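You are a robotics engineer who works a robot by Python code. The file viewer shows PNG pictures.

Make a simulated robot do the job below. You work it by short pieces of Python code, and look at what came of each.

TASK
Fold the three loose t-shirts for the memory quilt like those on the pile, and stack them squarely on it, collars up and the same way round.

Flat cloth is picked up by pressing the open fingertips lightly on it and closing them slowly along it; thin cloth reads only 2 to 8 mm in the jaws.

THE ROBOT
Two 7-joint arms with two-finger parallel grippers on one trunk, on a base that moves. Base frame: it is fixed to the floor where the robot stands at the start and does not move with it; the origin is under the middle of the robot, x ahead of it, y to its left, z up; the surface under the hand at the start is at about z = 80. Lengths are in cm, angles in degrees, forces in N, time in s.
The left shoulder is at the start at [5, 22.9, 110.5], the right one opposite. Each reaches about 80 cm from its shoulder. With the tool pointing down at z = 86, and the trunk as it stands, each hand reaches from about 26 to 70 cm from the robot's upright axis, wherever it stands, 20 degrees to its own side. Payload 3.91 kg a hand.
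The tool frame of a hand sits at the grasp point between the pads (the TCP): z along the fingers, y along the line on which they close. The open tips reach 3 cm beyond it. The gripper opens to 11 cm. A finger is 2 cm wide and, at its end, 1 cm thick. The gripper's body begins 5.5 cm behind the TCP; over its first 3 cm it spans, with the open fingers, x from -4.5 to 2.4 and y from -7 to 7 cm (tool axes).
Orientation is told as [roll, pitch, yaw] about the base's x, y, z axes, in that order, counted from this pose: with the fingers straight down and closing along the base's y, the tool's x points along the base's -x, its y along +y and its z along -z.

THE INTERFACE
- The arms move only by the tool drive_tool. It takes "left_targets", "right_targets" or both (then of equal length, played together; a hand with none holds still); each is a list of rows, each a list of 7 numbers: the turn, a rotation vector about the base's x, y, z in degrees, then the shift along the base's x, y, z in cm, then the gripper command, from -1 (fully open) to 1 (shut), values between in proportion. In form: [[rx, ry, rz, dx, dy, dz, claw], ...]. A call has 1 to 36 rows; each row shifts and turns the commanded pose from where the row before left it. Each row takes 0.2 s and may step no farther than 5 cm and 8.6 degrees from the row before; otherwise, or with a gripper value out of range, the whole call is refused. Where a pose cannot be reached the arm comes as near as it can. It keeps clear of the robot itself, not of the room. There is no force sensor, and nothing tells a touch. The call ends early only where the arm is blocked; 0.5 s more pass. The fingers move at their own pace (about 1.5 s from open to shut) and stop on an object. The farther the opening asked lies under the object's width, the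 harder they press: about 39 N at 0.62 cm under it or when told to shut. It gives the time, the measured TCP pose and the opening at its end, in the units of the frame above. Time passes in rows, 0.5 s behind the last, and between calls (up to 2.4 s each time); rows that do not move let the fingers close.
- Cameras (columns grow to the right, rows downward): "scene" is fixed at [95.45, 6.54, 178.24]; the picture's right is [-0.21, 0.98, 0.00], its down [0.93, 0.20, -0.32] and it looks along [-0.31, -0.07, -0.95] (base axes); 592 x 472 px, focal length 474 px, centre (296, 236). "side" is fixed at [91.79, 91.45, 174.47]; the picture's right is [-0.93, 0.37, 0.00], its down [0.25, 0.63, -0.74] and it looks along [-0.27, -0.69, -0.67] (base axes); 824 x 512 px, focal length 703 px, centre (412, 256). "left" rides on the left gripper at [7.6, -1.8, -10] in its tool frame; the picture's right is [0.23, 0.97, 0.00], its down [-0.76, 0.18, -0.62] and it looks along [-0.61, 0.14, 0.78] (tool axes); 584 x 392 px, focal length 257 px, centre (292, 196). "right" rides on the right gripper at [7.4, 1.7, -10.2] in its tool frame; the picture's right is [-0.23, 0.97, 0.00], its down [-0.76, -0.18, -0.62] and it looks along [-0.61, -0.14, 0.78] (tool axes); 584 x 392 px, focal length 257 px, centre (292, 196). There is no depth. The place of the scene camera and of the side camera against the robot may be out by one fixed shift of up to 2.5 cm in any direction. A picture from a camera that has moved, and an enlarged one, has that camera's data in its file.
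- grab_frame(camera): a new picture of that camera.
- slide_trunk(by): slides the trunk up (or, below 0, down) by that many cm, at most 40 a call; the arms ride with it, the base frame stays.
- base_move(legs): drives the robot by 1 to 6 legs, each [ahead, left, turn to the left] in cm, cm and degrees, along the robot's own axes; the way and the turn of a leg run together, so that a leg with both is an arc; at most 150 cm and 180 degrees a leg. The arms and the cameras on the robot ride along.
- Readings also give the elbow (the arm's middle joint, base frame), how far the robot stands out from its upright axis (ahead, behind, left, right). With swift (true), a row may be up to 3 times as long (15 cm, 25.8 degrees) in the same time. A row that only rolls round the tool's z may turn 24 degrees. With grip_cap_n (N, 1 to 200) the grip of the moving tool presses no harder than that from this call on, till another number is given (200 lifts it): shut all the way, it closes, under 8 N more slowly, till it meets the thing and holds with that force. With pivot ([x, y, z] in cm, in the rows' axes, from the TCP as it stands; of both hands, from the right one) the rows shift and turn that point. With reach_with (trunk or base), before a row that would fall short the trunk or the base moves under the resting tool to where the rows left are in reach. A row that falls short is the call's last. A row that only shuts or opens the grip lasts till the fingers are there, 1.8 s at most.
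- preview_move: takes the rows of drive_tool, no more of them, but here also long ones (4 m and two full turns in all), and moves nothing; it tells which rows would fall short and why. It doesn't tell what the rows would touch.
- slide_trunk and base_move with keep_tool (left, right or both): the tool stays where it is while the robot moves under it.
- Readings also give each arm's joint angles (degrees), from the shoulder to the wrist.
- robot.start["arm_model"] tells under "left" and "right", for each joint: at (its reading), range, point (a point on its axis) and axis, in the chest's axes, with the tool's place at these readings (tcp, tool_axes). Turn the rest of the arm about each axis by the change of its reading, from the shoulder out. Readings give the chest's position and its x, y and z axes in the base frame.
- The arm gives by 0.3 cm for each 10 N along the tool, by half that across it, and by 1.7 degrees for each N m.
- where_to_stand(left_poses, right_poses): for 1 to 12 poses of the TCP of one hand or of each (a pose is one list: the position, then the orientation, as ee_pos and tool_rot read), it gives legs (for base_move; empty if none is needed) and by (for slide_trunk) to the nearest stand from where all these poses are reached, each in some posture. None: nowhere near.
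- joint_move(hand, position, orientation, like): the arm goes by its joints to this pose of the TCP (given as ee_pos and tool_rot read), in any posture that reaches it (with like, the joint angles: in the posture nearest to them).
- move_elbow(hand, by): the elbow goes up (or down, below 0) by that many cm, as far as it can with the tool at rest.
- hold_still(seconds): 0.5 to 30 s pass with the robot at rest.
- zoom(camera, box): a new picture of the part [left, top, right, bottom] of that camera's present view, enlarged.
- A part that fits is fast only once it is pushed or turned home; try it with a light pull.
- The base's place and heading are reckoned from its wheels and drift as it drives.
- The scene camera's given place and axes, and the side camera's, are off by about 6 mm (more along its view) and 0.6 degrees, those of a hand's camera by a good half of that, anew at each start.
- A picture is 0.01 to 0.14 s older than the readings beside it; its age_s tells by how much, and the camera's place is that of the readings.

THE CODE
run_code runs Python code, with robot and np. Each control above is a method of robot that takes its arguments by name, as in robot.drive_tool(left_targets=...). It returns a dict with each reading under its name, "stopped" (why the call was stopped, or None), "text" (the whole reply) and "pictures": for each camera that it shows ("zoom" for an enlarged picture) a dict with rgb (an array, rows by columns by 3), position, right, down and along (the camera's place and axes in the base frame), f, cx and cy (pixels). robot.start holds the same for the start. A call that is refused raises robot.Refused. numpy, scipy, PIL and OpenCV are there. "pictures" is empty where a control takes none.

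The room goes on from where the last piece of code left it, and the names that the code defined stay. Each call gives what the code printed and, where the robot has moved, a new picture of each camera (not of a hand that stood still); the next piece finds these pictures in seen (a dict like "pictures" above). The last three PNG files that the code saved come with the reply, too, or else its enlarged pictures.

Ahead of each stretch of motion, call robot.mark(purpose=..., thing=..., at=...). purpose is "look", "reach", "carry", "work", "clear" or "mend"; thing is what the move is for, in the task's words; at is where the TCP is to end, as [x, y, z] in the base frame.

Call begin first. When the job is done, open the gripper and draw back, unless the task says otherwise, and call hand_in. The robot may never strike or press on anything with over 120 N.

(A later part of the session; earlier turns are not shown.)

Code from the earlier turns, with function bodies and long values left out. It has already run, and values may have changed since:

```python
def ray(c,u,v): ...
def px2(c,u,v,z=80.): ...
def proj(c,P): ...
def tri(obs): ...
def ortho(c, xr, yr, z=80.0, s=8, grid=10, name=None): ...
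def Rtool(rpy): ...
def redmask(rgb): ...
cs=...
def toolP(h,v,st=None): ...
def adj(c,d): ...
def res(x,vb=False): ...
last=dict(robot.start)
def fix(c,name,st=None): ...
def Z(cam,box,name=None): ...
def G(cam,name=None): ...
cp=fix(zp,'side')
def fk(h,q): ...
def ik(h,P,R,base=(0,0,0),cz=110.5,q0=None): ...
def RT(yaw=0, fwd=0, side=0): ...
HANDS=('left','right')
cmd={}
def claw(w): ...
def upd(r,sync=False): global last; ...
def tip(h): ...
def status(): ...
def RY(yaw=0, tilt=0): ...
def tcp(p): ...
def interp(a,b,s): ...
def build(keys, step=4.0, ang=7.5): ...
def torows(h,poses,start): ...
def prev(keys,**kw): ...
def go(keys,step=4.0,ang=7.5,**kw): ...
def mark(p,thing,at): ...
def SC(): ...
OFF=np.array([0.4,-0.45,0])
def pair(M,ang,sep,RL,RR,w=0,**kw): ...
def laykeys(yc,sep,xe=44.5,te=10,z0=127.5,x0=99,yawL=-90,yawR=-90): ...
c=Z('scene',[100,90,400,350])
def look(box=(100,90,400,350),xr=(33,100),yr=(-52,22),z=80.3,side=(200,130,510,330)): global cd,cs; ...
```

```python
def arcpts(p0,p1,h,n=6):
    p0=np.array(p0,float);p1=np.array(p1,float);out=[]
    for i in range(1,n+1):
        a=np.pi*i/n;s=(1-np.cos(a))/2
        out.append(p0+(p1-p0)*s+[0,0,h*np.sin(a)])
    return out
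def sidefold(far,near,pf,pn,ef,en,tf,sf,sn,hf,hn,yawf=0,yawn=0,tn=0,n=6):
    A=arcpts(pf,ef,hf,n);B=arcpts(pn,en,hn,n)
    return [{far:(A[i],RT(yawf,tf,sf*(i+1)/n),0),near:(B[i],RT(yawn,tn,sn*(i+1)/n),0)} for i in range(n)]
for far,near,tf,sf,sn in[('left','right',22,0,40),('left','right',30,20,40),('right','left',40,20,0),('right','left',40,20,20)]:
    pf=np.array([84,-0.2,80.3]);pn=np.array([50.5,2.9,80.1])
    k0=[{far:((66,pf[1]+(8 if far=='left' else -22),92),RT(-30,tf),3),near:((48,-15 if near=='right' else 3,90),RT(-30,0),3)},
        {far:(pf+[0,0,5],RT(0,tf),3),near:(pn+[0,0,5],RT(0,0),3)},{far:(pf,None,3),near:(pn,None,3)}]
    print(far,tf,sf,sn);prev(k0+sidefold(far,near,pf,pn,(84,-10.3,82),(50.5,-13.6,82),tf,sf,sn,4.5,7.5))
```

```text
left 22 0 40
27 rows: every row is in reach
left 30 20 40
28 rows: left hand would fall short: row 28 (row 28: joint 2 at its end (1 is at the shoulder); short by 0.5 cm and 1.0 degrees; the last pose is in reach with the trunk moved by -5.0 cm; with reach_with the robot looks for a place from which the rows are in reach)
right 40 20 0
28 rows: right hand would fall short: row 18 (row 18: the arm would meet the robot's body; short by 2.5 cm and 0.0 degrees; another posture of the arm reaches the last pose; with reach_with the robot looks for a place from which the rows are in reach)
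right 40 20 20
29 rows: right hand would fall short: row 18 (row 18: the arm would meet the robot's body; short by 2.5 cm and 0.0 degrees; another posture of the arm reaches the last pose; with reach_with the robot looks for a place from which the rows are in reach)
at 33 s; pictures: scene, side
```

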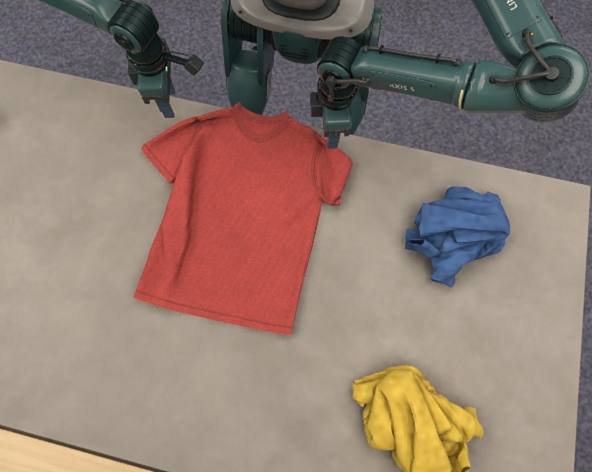

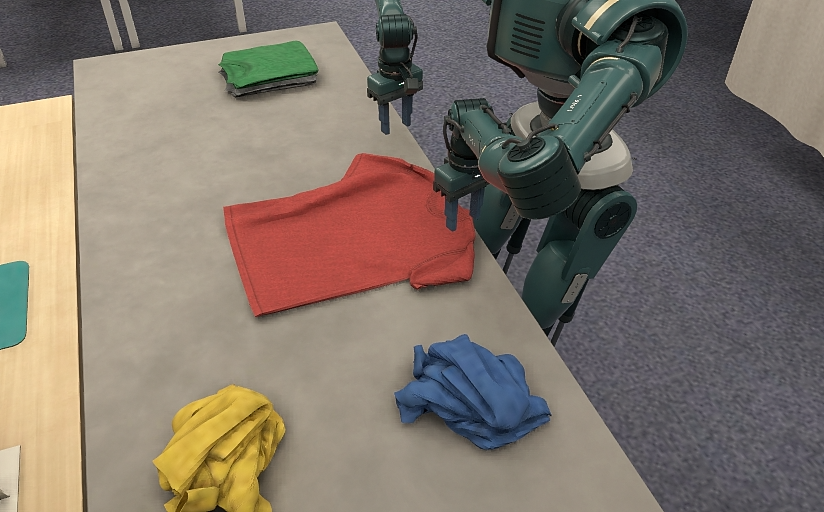

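```python
def segdist(a,b,c,d):
    s=np.linspace(0,1,25)[:,None];A=a+(b-a)*s;B=c+(d-c)*s
    return np.linalg.norm(A[:,None]-B[None],axis=2).min()
def armgap():
    L={}
    for h in HANDS:
        pts=fk(h,last[h+'_joint angles'])[2];A=np.array(last['chest axes']).T;c=np.array(last['chest position'])
        L[h]=[A@pts[i]+c for i in(1,3,5)]+[tip(h)]
    return round(min(segdist(L['left'][i],L['left'][i+1],L['right'][j],L['right'][j+1]) for i in range(3) for j in range(3)),1)
tf=28
pf=np.array([83.8,1.1,0])+OFF;pn=np.array([50.5,4.2,0])+OFF
mark('reach','red t-shirt left hem corner and sleeve',pf+[0,0,83])
go([{'left':((66,8,92),RT(-30,tf),3),'right':((48,-16,90),RT(-30,0),3.2)},
    {'left':(pf+[-2,0,87],RT(0,tf),3),'right':(pn+[0,-4,87],RT(0,0),3.2)},
    {'left':(pf+[0,0,82.6],None,3),'right':(pn+[0,0,83],None,3.2),'n':2}]);status();print(armgap())
```

```text
left tip [84.07  0.53 82.63] cmd [84.2   0.65 82.6 ] rot [0.1, -27.9, -0.4] w 3.04 q [68.3, 16.5, -97.4, 59.8, 51.9, -51.4, 60.2] elbow [53.36, 19.66, 113.85]
right tip [50.97  3.83 83.16] cmd [50.9   3.75 83.  ] rot [0.0, 0.0, -0.2] w 3.23 q [60.0, -9.8, -97.9, 80.6, -118.8, 83.4, -85.7] elbow [51.33, -26.21, 109.88]
t 36.3 base [20.14, -10.17, -0.3] chest [20.37, -10.17, 125.04]
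13.8
at 36 s; pictures: scene, right, left, side
```

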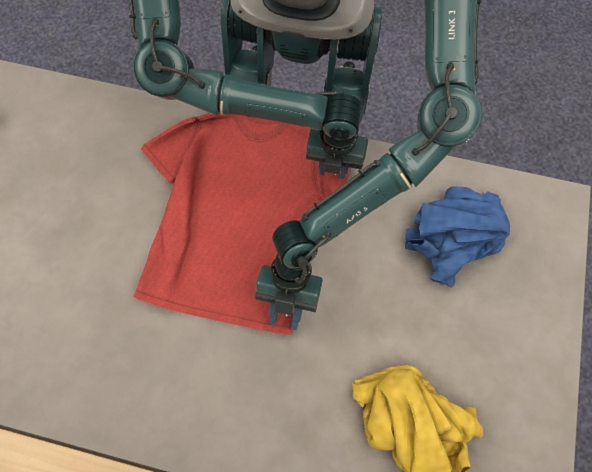

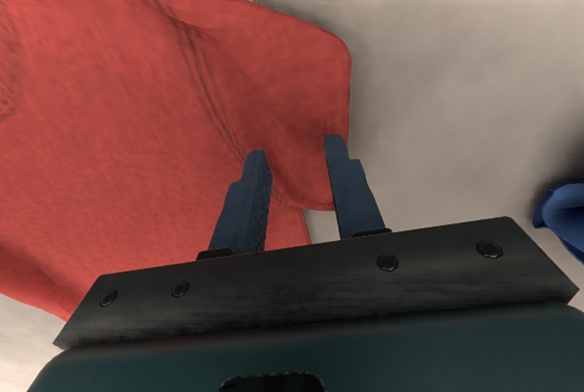

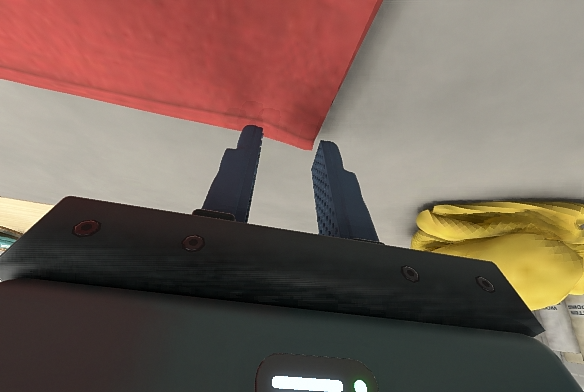

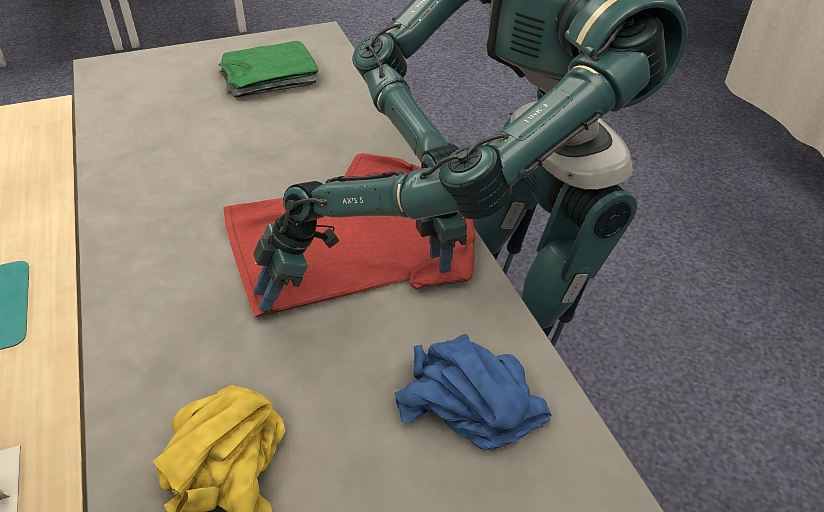

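```python
C=SC();print(px2(C['left'],312,150,80.3),px2(C['left'],350,75,80.3),px2(C['right'],350,130,80.8))
def zt(R,press=0.2,surf=80.25):
    return surf-press+abs(R[2,0])*1.0
def pinch(spec,n=5):
    # spec: hand->(xy,shift,surf); descend, then close slowly while shifting
    k1={'n':2};k2={'n':n};k3={'n':1}
    for h,(p,sh,surf) in spec.items():
        P=np.array([p[0],p[1],zt(cmd[h][1],0.2,surf)]);k1[h]=(P,None,None)
        k2[h]=(P+np.array([sh[0],sh[1],0.03]),None,0);k3[h]=(None,None,0)
    go([k1,k2,k3])
pinch({'left':(pf+[0.3,0,0],(0,-1.2),80.2),'right':(pn,(0,-1.3),80.3)});status()
a=Z('left',[180,60,420,220],'a.png');b=Z('right',[180,60,420,220],'b.png')
```

```text
[86.60649053  2.61539536 80.3       ] [80.07843524  2.69253691 80.3       ] [51.21624922  7.08913642 80.8       ]
left tip [84.55 -0.52 80.69] cmd [84.5  -0.55 80.5 ] rot [0.4, -28.4, -0.4] w 0.0 q [66.1, 12.5, -97.0, 53.3, 51.2, -49.1, 58.9] elbow [53.29, 17.47, 111.99]
right tip [50.9   2.54 80.53] cmd [50.9   2.45 80.13] rot [0.4, 0.0, -0.2] w 0.53 q [58.1, -7.9, -100.3, 80.2, -120.6, 80.0, -86.3] elbow [51.05, -26.89, 108.7]
t 38.1 base [20.14, -10.17, -0.3] chest [20.32, -10.17, 125.03]
at 38 s; pictures: scene, right, left, side, a.png, b.png
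```

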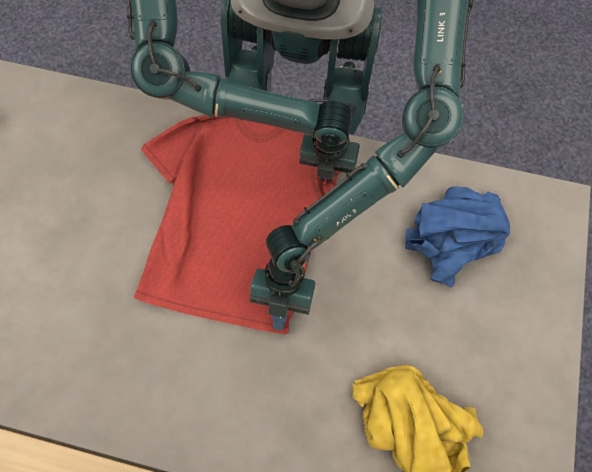

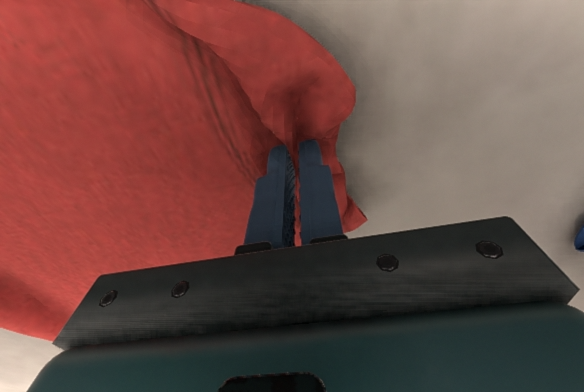

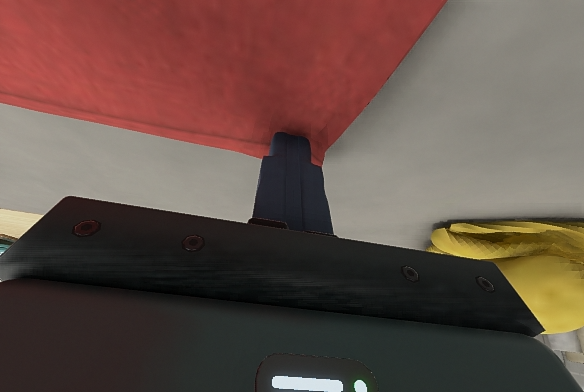

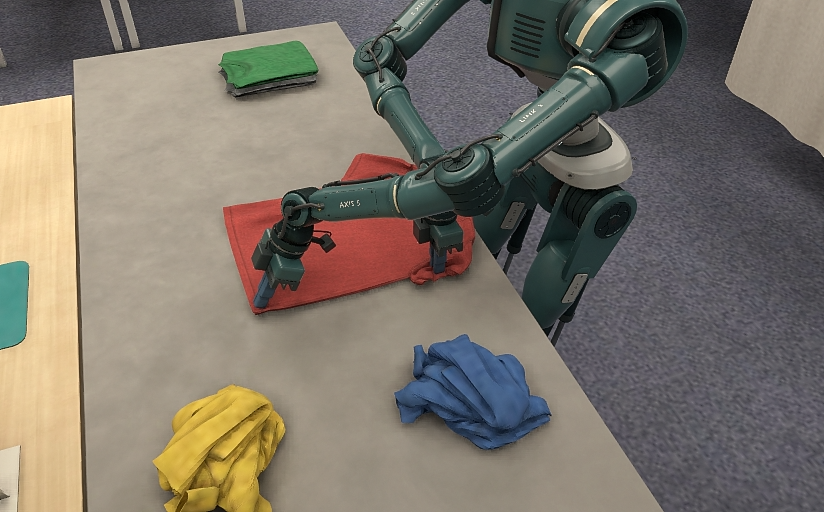

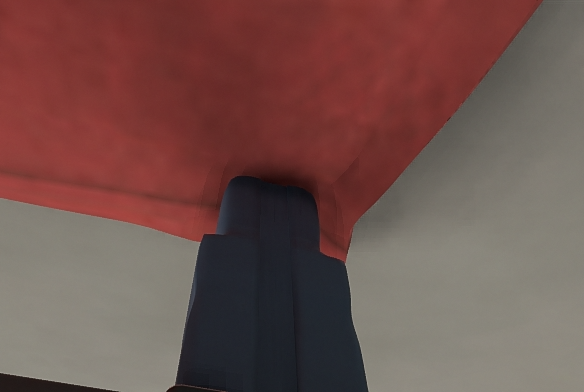

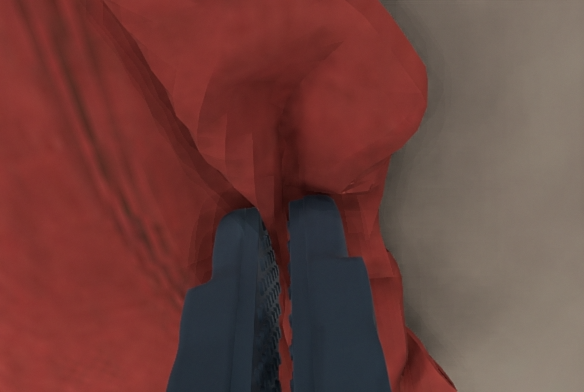

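```python
print(px2(a,347,263,80.3),px2(a,355,222,80.3),px2(a,450,110,80.3))
mark('mend','red t-shirt left hem corner',[84,-0.5,83])
go([{'left':((84.3,-0.5,82),None,0),'n':1},{'left':((84.1,-0.7,82.2),None,4.5),'n':3}])
C['left']=G('left');print(px2(C['left'],312,150,80.3))
```

```text
[86.05392633  2.06575395 80.3       ] [84.20382859  1.68294721 80.3       ] [80.30979056  2.19634668 80.3       ]
[86.23223455  1.13582506 80.3       ]
at 39 s; pictures: scene, left, side
```

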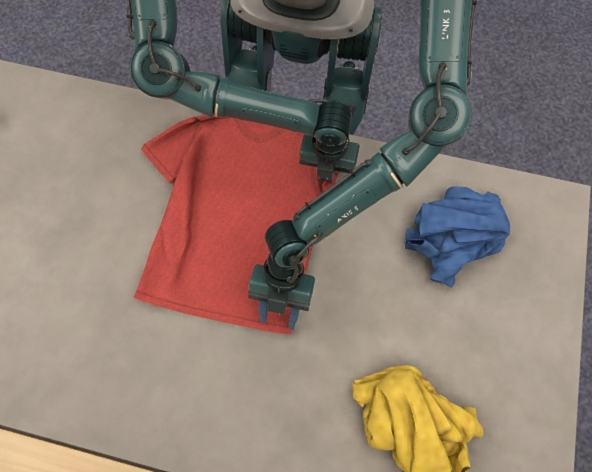

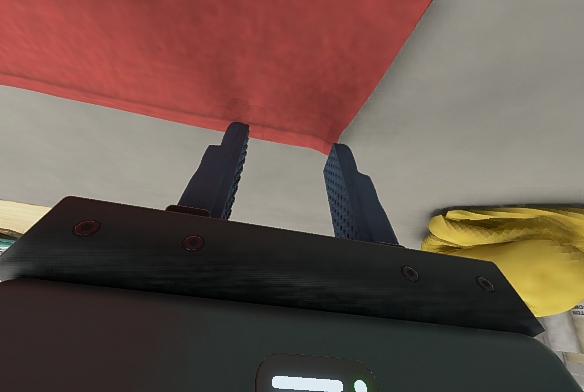

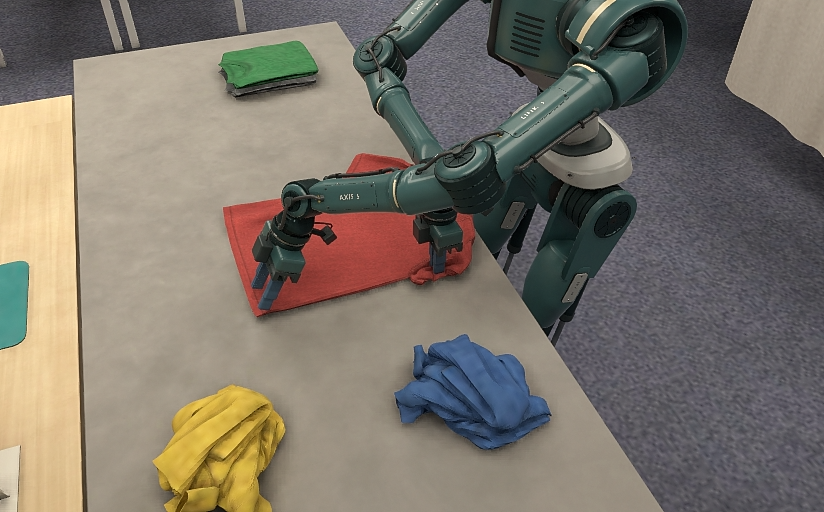

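```python
def pinch(spec,n=9,press=0.35):
    k1={'n':2};k2={'n':n};k3={'n':1}
    for h,(p,sh,surf) in spec.items():
        P=np.array([p[0],p[1],zt(cmd[h][1],press,surf)]);k1[h]=(P,None,None)
        k2[h]=(P+np.array([sh[0],sh[1],0.08]),None,0);k3[h]=(None,None,0)
    go([k1,k2,k3])
pinch({'left':((84.5,-0.8),(0,-1.0),80.2)});status()
a=Z('left',[180,60,420,220],'a.png')
```

```text
left tip [84.55 -1.65 80.69] cmd [84.5 -1.8 80.4] rot [0.1, -27.9, -0.1] w 0.37 q [66.2, 10.4, -97.5, 51.3, 52.1, -49.1, 59.1] elbow [53.49, 16.15, 112.52]
right tip [50.95  2.51 80.53] cmd [50.9   2.45 80.13] rot [0.3, -0.1, -0.2] w 0.52 q [58.0, -7.9, -100.4, 79.9, -120.7, 79.8, -86.4] elbow [51.24, -26.77, 108.74]
t 41.7 base [20.14, -10.17, -0.3] chest [20.28, -10.25, 124.98]
at 42 s; pictures: scene, left, side, a.png
```

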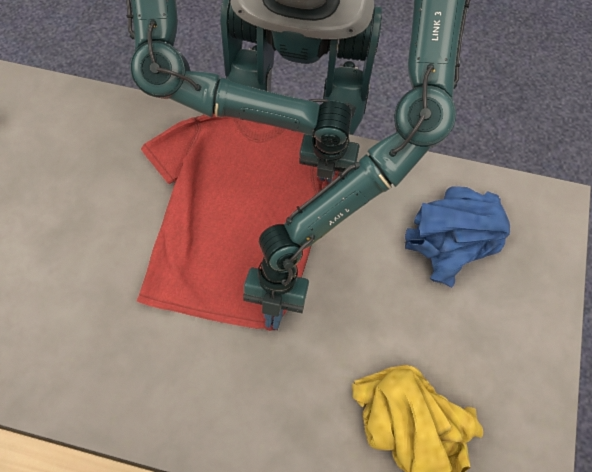

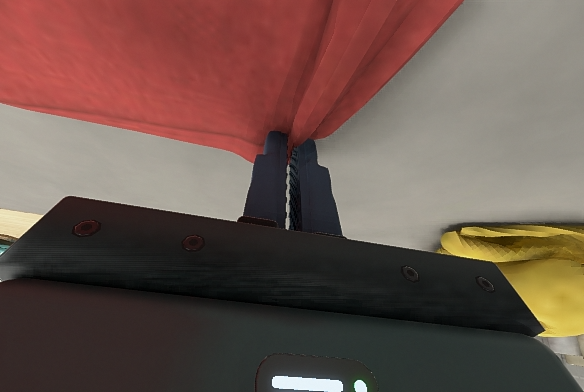

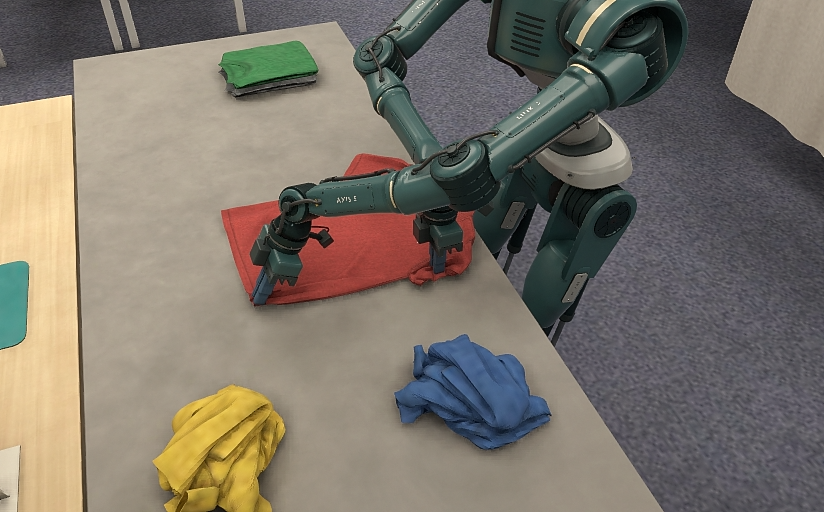

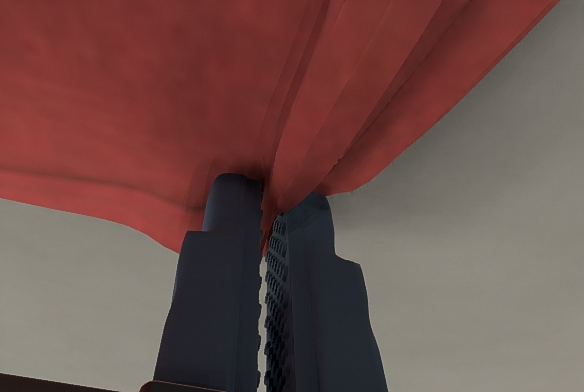

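```python
pf=cmd['left'][0].copy();pn=cmd['right'][0].copy();pf[2]=80.7;pn[2]=80.5
for sf in(30,25,20,12):
    keys=sidefold('left','right',pf,pn,(84.4,-9.2,82.0),(50.9,-14.2,82.2),28,sf,42,3.2,7.0,n=8)
    r=prev(keys)
    if 'every row' in r['text']:break
print(sf)
mark('work','red t-shirt left side fold',[84.4,-9.2,84])
go(keys);status();look()
```

```text
8 rows: left hand would fall short: row 7, 8 (row 7: joint 2 at its end (1 is at the shoulder); short by 1.0 cm and 3.0 degrees; the last pose is in reach with the trunk moved by -10.0 cm; with reach_with the robot looks for a place from which the rows are in reach)
8 rows: left hand would fall short: row 8 (row 8: joint 2 at its end (1 is at the shoulder); short by 1.2 cm and 3.0 degrees; the last pose is in reach with the trunk moved by -5.0 cm; with reach_with the robot looks for a place from which the rows are in reach)
8 rows: left hand would fall short: row 8 (row 8: joint 2 at its end (1 is at the shoulder); short by 0.6 cm and 1.0 degrees; the last pose is in reach with the trunk moved by -5.0 cm; with reach_with the robot looks for a place from which the rows are in reach)
8 rows: every row is in reach
12
left tip [84.28 -9.18 82.06] cmd [84.4 -9.2 82. ] rot [13.8, -27.1, -6.5] w 0.4 q [66.1, -11.8, -98.9, 28.3, 49.1, -58.7, 55.5] elbow [52.86, 4.57, 112.81]
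right tip [ 50.93 -14.16  82.45] cmd [ 50.9 -14.2  82.2] rot [41.7, 0.1, 0.0] w 0.49 q [47.9, 48.6, -94.3, 113.4, -110.3, 31.6, -121.0] elbow [41.84, -55.4, 110.16]
t 43.8 base [20.14, -10.17, -0.3] chest [20.4, -10.18, 125.03]
at 44 s; pictures: scene, right, left, side, a.png, b.png
```

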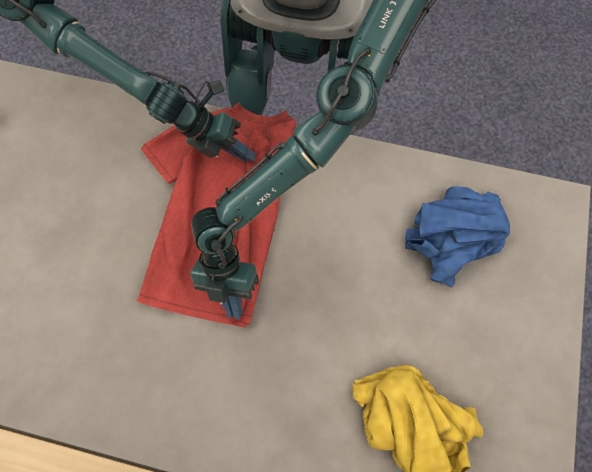

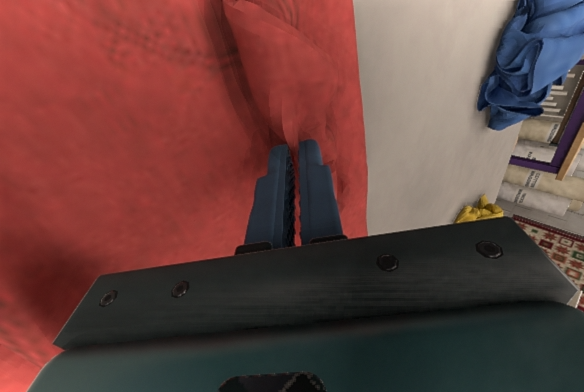

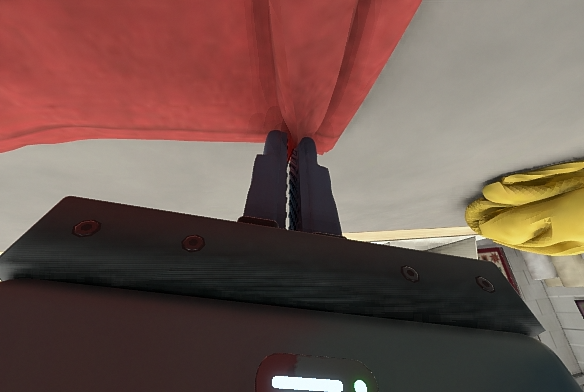

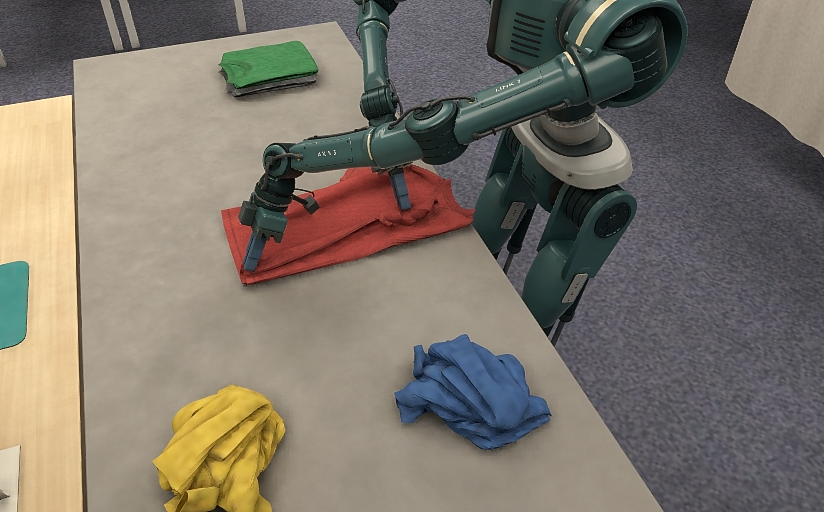

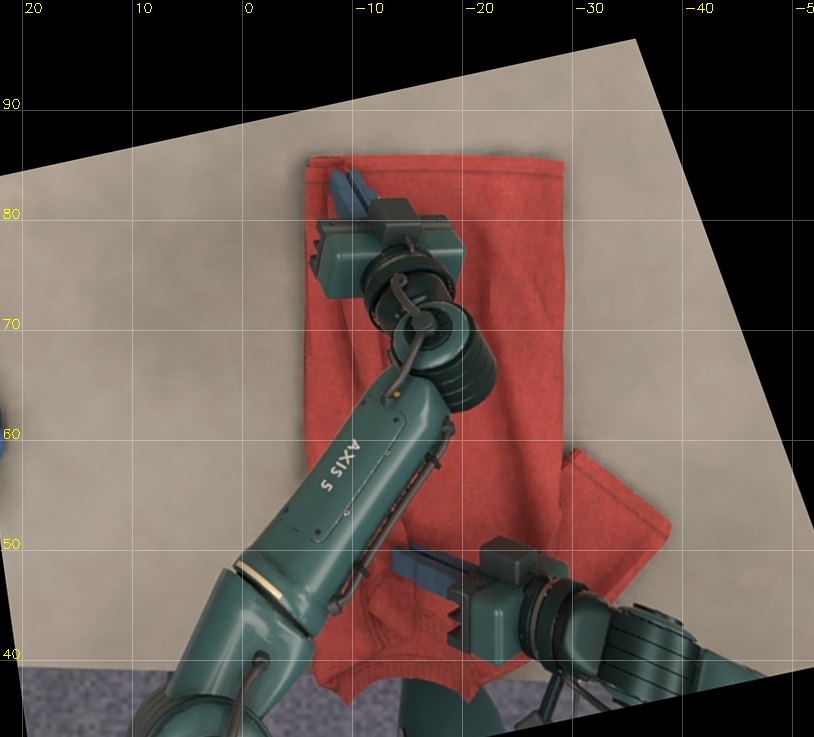

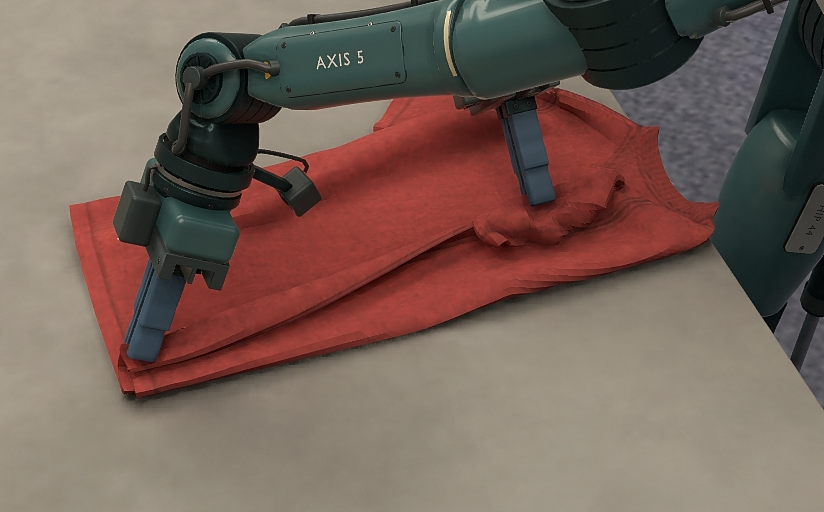

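```python
mark('clear','red t-shirt',[80,-12,92])
keys=[{'left':((84.4,-10.8,82.1),RT(0,30,5),4),'right':((50.9,-15.6,82.8),RT(0,0,35),4),'n':3},
      {'left':((84.2,-14.5,82.4),RT(0,32,0),4),'right':((50.9,-20,83),RT(0,0,20),4),'n':3},
      {'left':((81,-14,88),RT(0,30,0),4.5),'right':((50,-26,89),RT(0,0,0),4.5)},
      {'left':((66,2,96),RT(0,20,0),4.5),'right':((50,-36,92),RT(0,0,0),4.5)}]
r=prev(keys)
if 'every row' in r['text']: go(keys);look()
```

```text
15 rows: every row is in reach
at 47 s; pictures: scene, right, left, side, a.png, b.png
```

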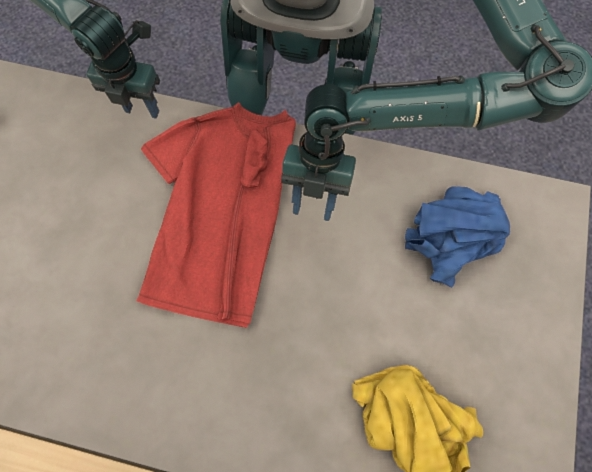

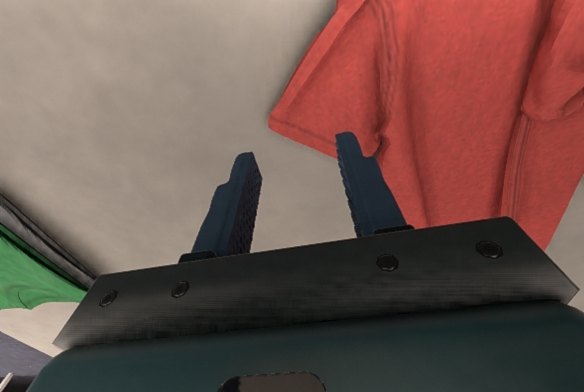

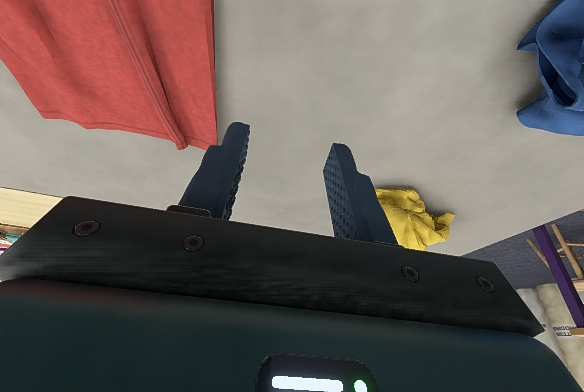

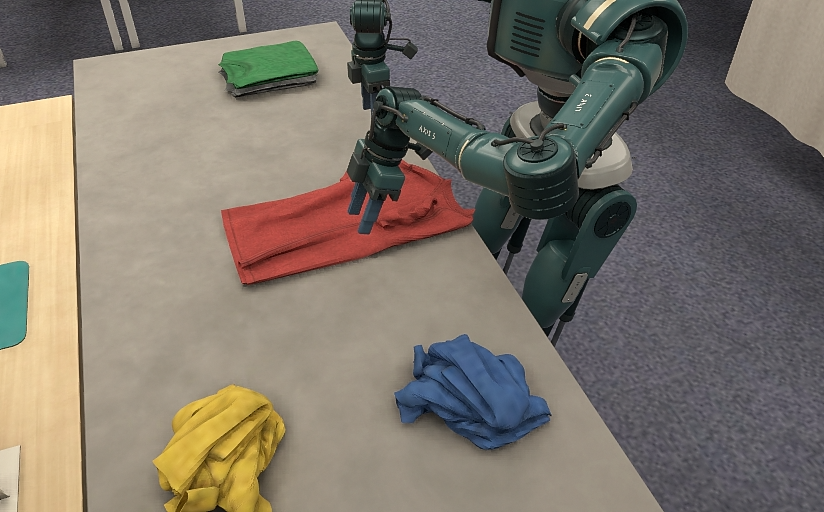

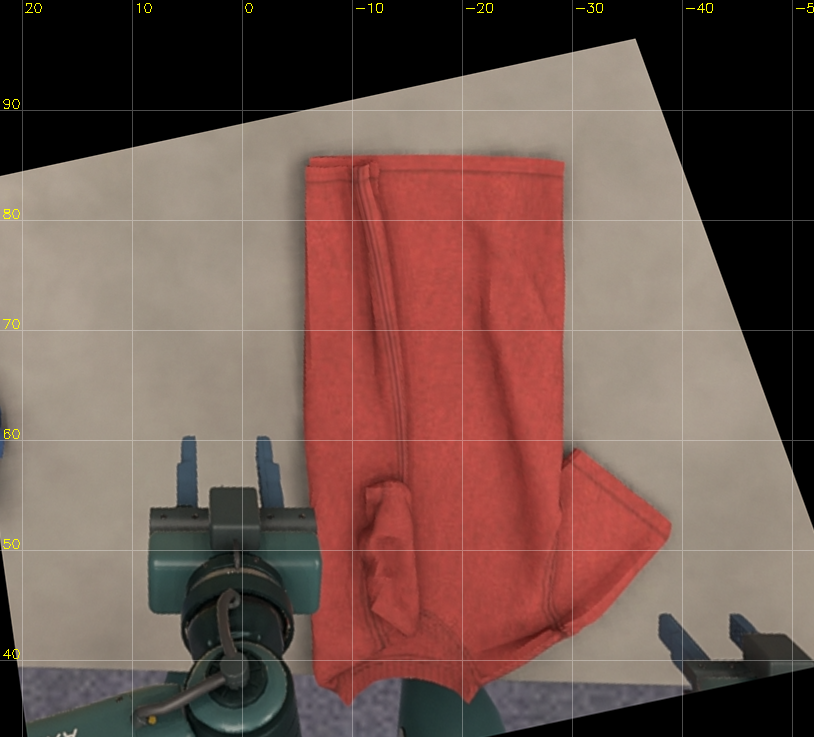

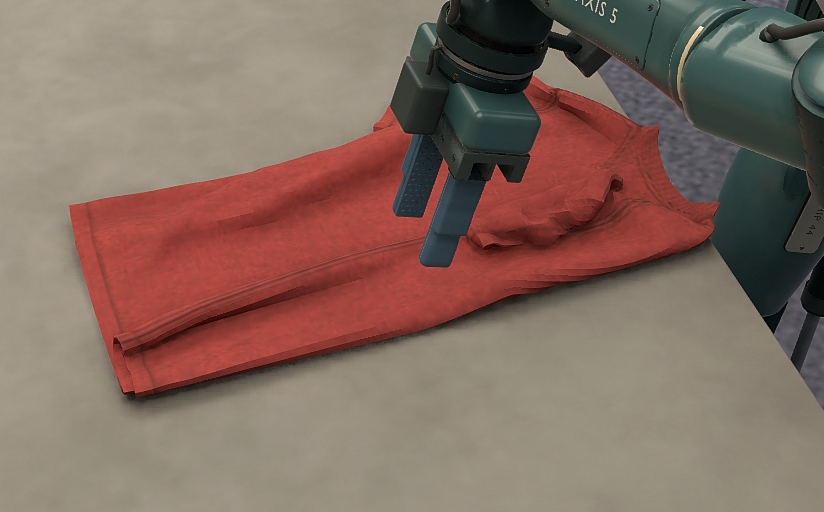

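```python
a=Z('scene',[220,110,300,200],'a.png');b=Z('side',[370,185,450,240],'b.png');c=Z('right',[464,0,584,160],'c.png')
```

```text
at 47 s; pictures: a.png, b.png, c.png
```

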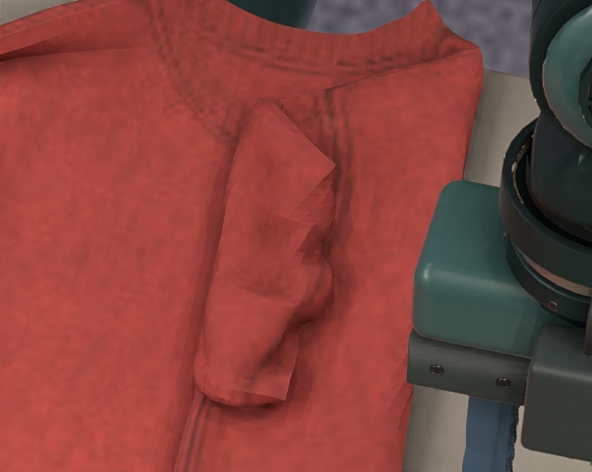

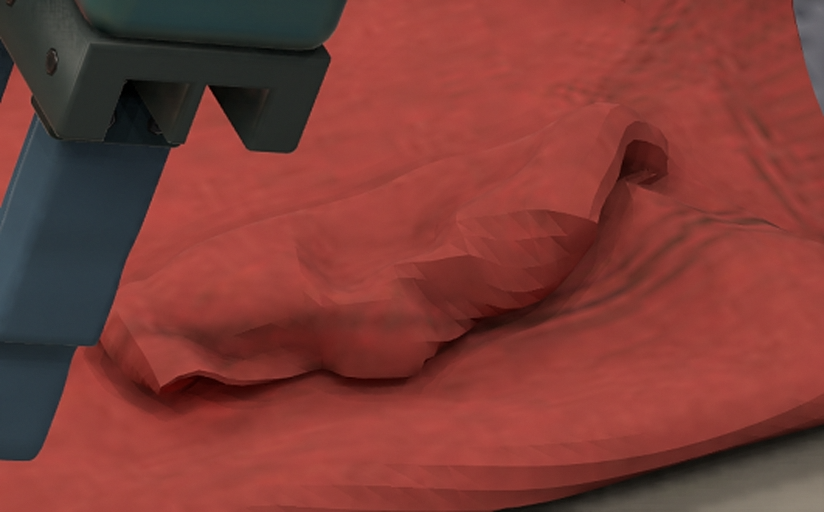

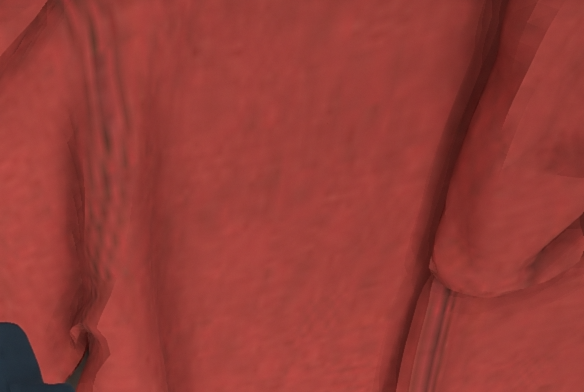

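```python
mark('mend','red t-shirt left sleeve',[50.4,-26,85])
keys=[{'left':((55,-4,88),RT(-70,0,-5),5),'right':((54,-46,94),RT(0,0,0),4.5)},
      {'left':((50.4,-8.3,83),RT(-90,0,-8),5)},{'left':((50.4,-9.2,81.1),None,5),'n':1},
      {'left':((50.4,-17,81.0),None,5),'n':4},{'left':((50.4,-25,81.0),RT(-90,0,-15),5),'n':4},{'left':((51,-27,87),RT(-80,0,-15),5)}]
r=prev(keys)
if 'every row' in r['text']: go(keys);look();status()
```

```text
24 rows: every row is in reach
left tip [ 50.96 -26.97  87.07] cmd [ 51. -27.  87.] rot [-2.6, -14.5, -79.8] w 4.96 q [69.0, -4.8, -101.5, 90.6, 66.3, -66.7, 19.9] elbow [53.83, 8.03, 113.66]
right tip [ 54.   -45.98  94.25] cmd [ 54. -46.  94.] rot [-0.1, 0.0, -0.3] w 4.5 q [70.7, 83.1, -87.6, 123.1, -101.4, 77.3, -138.5] elbow [30.6, -63.61, 123.15]
t 52.7 base [20.14, -10.17, -0.3] chest [20.42, -10.2, 124.97]
at 53 s; pictures: scene, right, left, side, a.png, b.png
```

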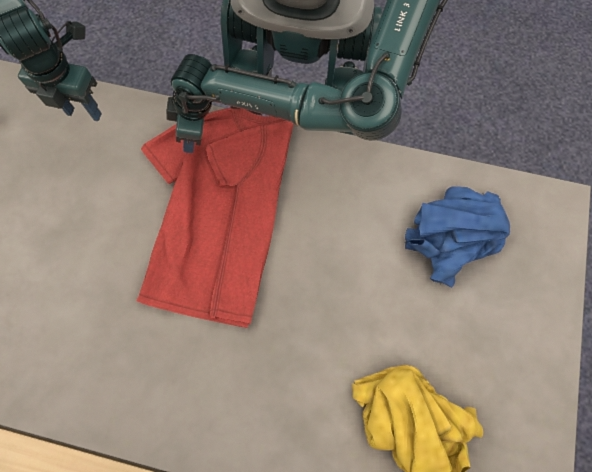

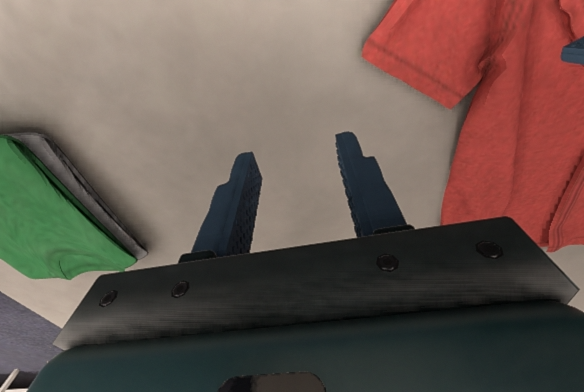

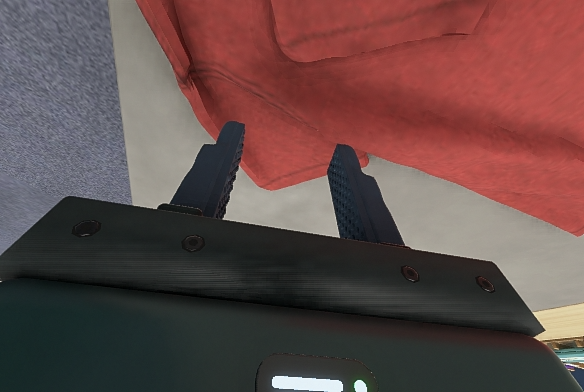

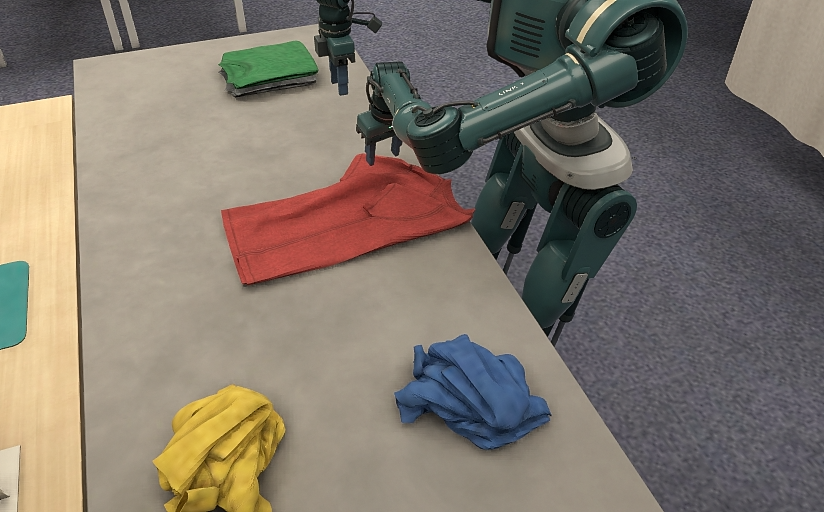

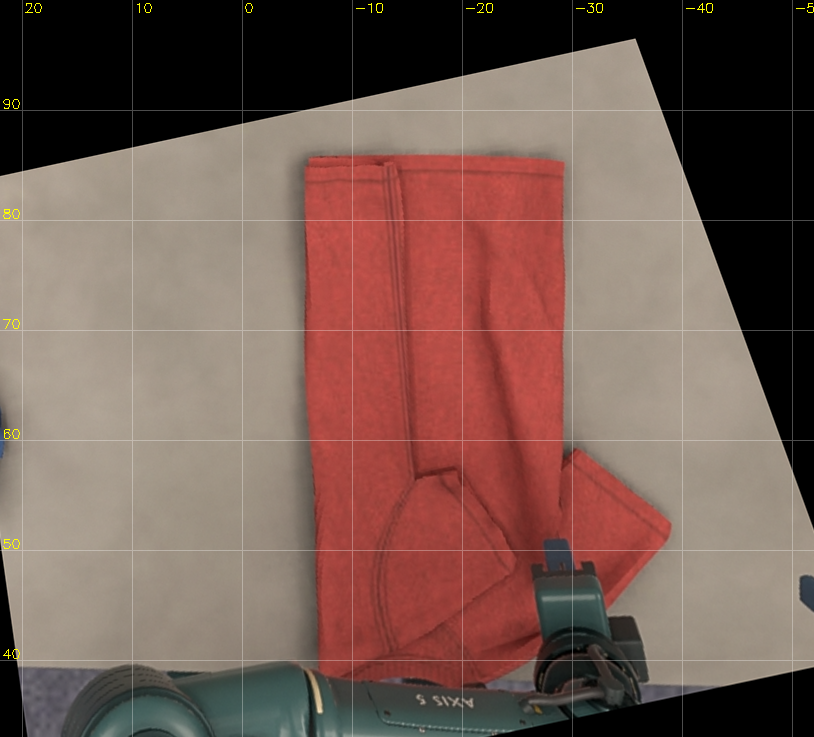

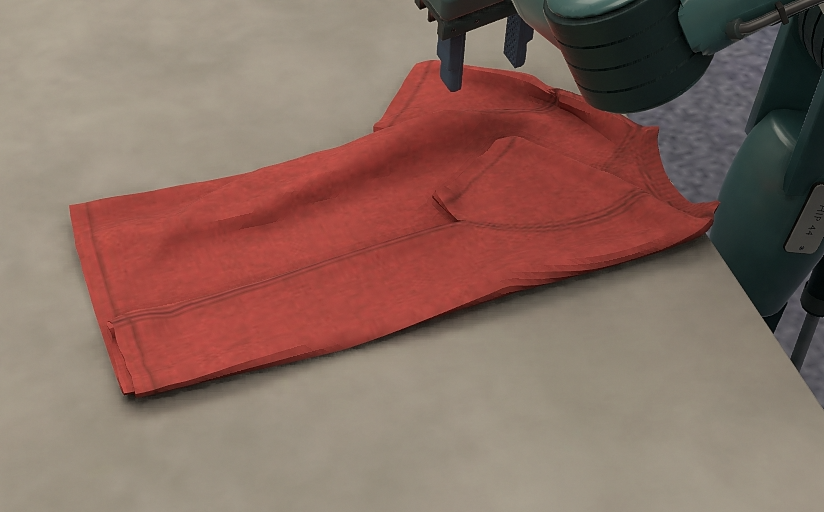

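```python
a=Z('side',[212,180,312,250],'a.png');b=Z('right',[400,40,584,250],'b.png');cp4=Z('right',[0,110,170,290],'c.png')
```

```text
at 53 s; pictures: a.png, b.png, c.png
```

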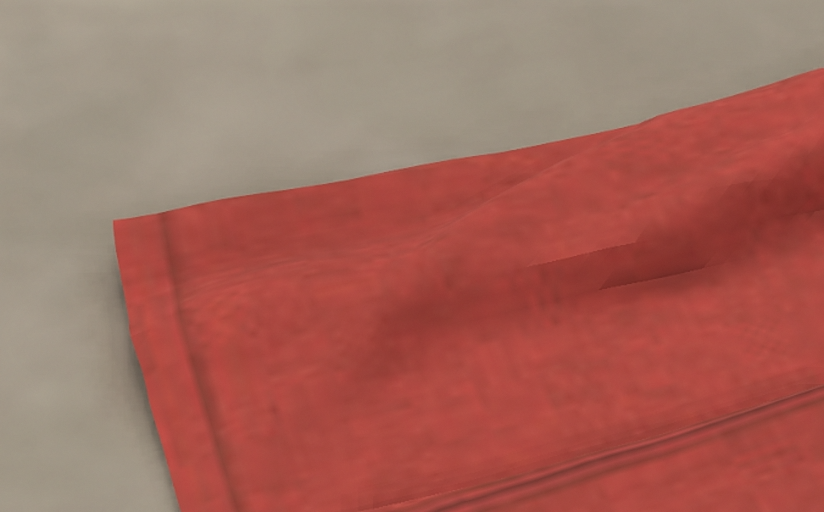

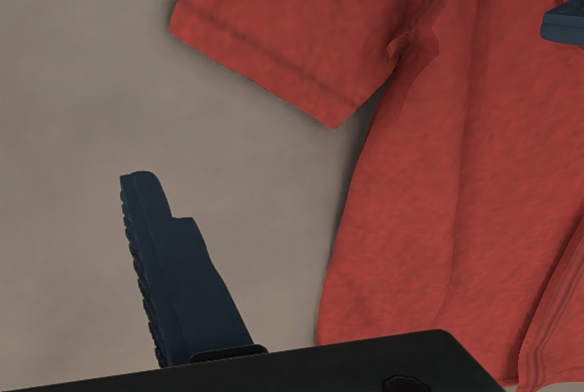

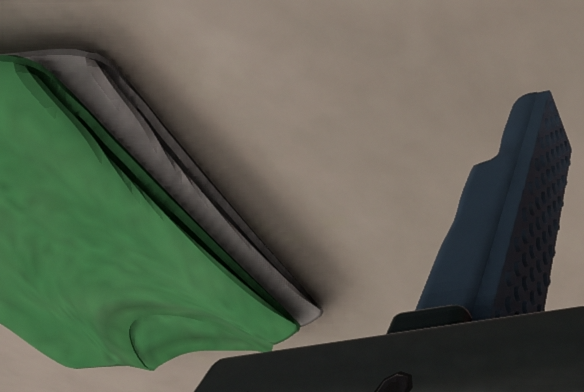

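```python
print('pile: neck far',tri([(cp,117,254),(cp4,153,370)]),'\nneck near',tri([(cp,165,356),(cp4,272,350)]),'\nshoulder near',tri([(cp,237,380),(cp4,297,330)]),'\nshoulder far',tri([(cp,147,189),(cp4,75,367)]),'\nfold near',tri([(cp,684,285),(cp4,20,62)]))
mark('reach','red t-shirt right sleeve and hem corner',[51,-39,90])
r=upd(robot.base_move(legs=[[0,-12,0]]),True);status()
```

```text
pile: neck far (array([ 74.70074473, -88.85201713,  82.79056985]), [[0.2, -0.4], [0.2, -0.2]]) 
neck near (array([ 74.45510296, -78.43330228,  82.78358041]), [[0.1, -0.4], [0.2, -0.2]]) 
shoulder near (array([ 72.00010111, -74.30546092,  83.36393758]), [[-1.2, -3.2], [1.6, -2.0]]) 
shoulder far (array([ 72.34133705, -93.00751623,  83.56859292]), [[0.8, 2.2], [-1.4, 1.1]]) 
fold near (array([ 51.39369583, -73.93034487,  84.15866856]), [[-1.5, -2.3], [2.0, -2.4]])
left tip [ 50.83 -39.37  86.97] cmd [ 50.83 -39.37  86.97] rot [-2.8, -14.4, -79.9] w 4.96 q [69.0, -4.8, -101.5, 90.5, 66.2, -66.6, 19.7] elbow [53.63, -4.42, 113.55]
right tip [ 53.87 -58.27  94.24] cmd [ 53.87 -58.27  94.24] rot [0.0, 0.0, -0.2] w 4.5 q [70.7, 83.1, -87.6, 123.1, -101.3, 77.3, -138.6] elbow [30.71, -75.8, 123.44]
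t 54.4 base [20.56, -22.24, 0.1] chest [20.36, -22.61, 125.07]
at 54 s; pictures: scene, right, left, side
```

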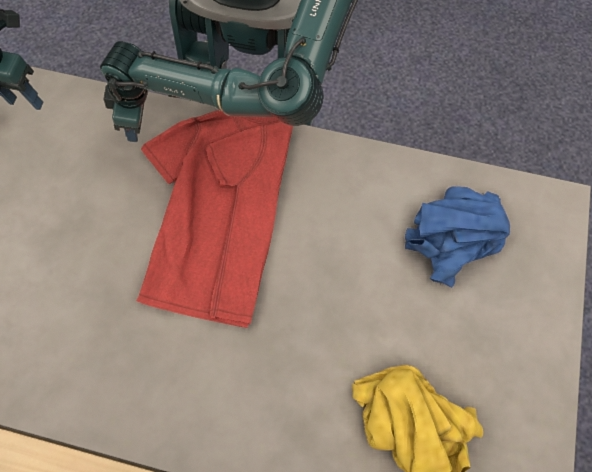

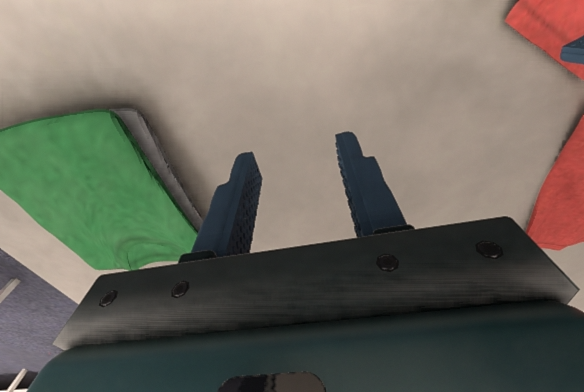

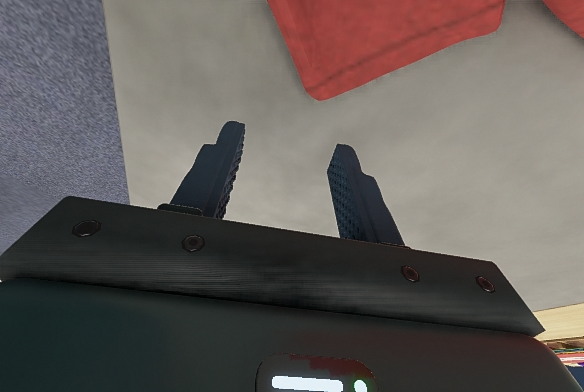

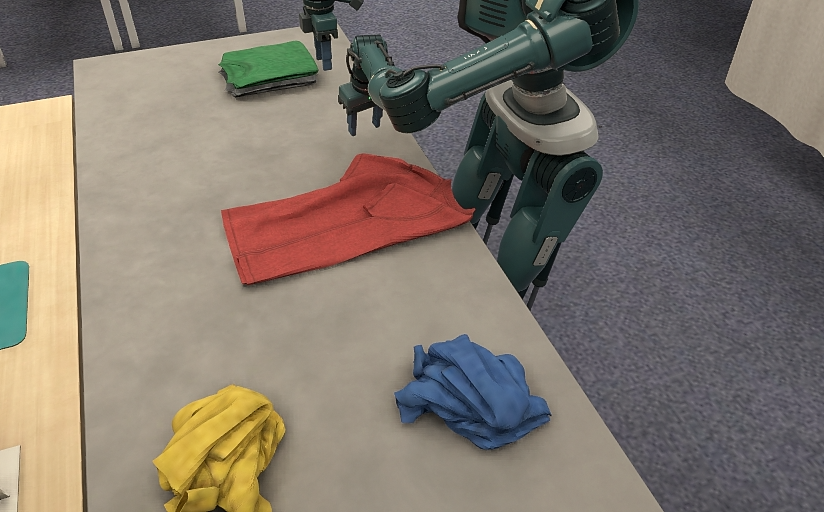

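```python
C=SC();print(px2(C['left'],320,100,80.3),px2(C['left'],499,28,80.3),px2(C['right'],506,20,80.3))
cs=Z('scene',[125,130,205,200],'c.png')
mark('reach','red t-shirt right sleeve and hem corner',[52,-36.5,86])
keys=[{'right':((70,-48,90),RT(0,20),4.5),'left':((51.5,-37,86),RT(-40,0,-5),4.5)},
      {'right':((82,-33,85),RT(0,28),4.5),'left':((52,-36.3,83),RT(0,0,0),4.5)}]
r=prev(keys)
if 'every row' in r['text']: go(keys);status();print(armgap());a=Z('right',[250,0,584,220],'a.png')
```

```text
[ 52.8627587  -39.33979242  80.3       ] [ 59.96394734 -31.00631359  80.3       ] [ 52.79526746 -39.71772543  80.3       ]
12 rows: every row is in reach
left tip [ 52.05 -36.13  83.03] cmd [ 52.  -36.3  83. ] rot [0.3, -0.2, 0.1] w 4.47 q [59.1, -9.3, -96.5, 79.0, 60.0, -84.0, 92.0] elbow [50.98, -6.41, 109.37]
right tip [ 82.01 -33.13  84.97] cmd [ 82. -33.  85.] rot [-0.3, -27.8, 0.0] w 4.5 q [65.9, 20.5, -89.6, 69.7, -134.1, 59.5, -118.4] elbow [52.29, -54.56, 113.05]
t 57.9 base [20.43, -22.52, -0.2] chest [20.38, -22.5, 125.11]
13.1
at 58 s; pictures: scene, right, left, side, c.png, a.png
```

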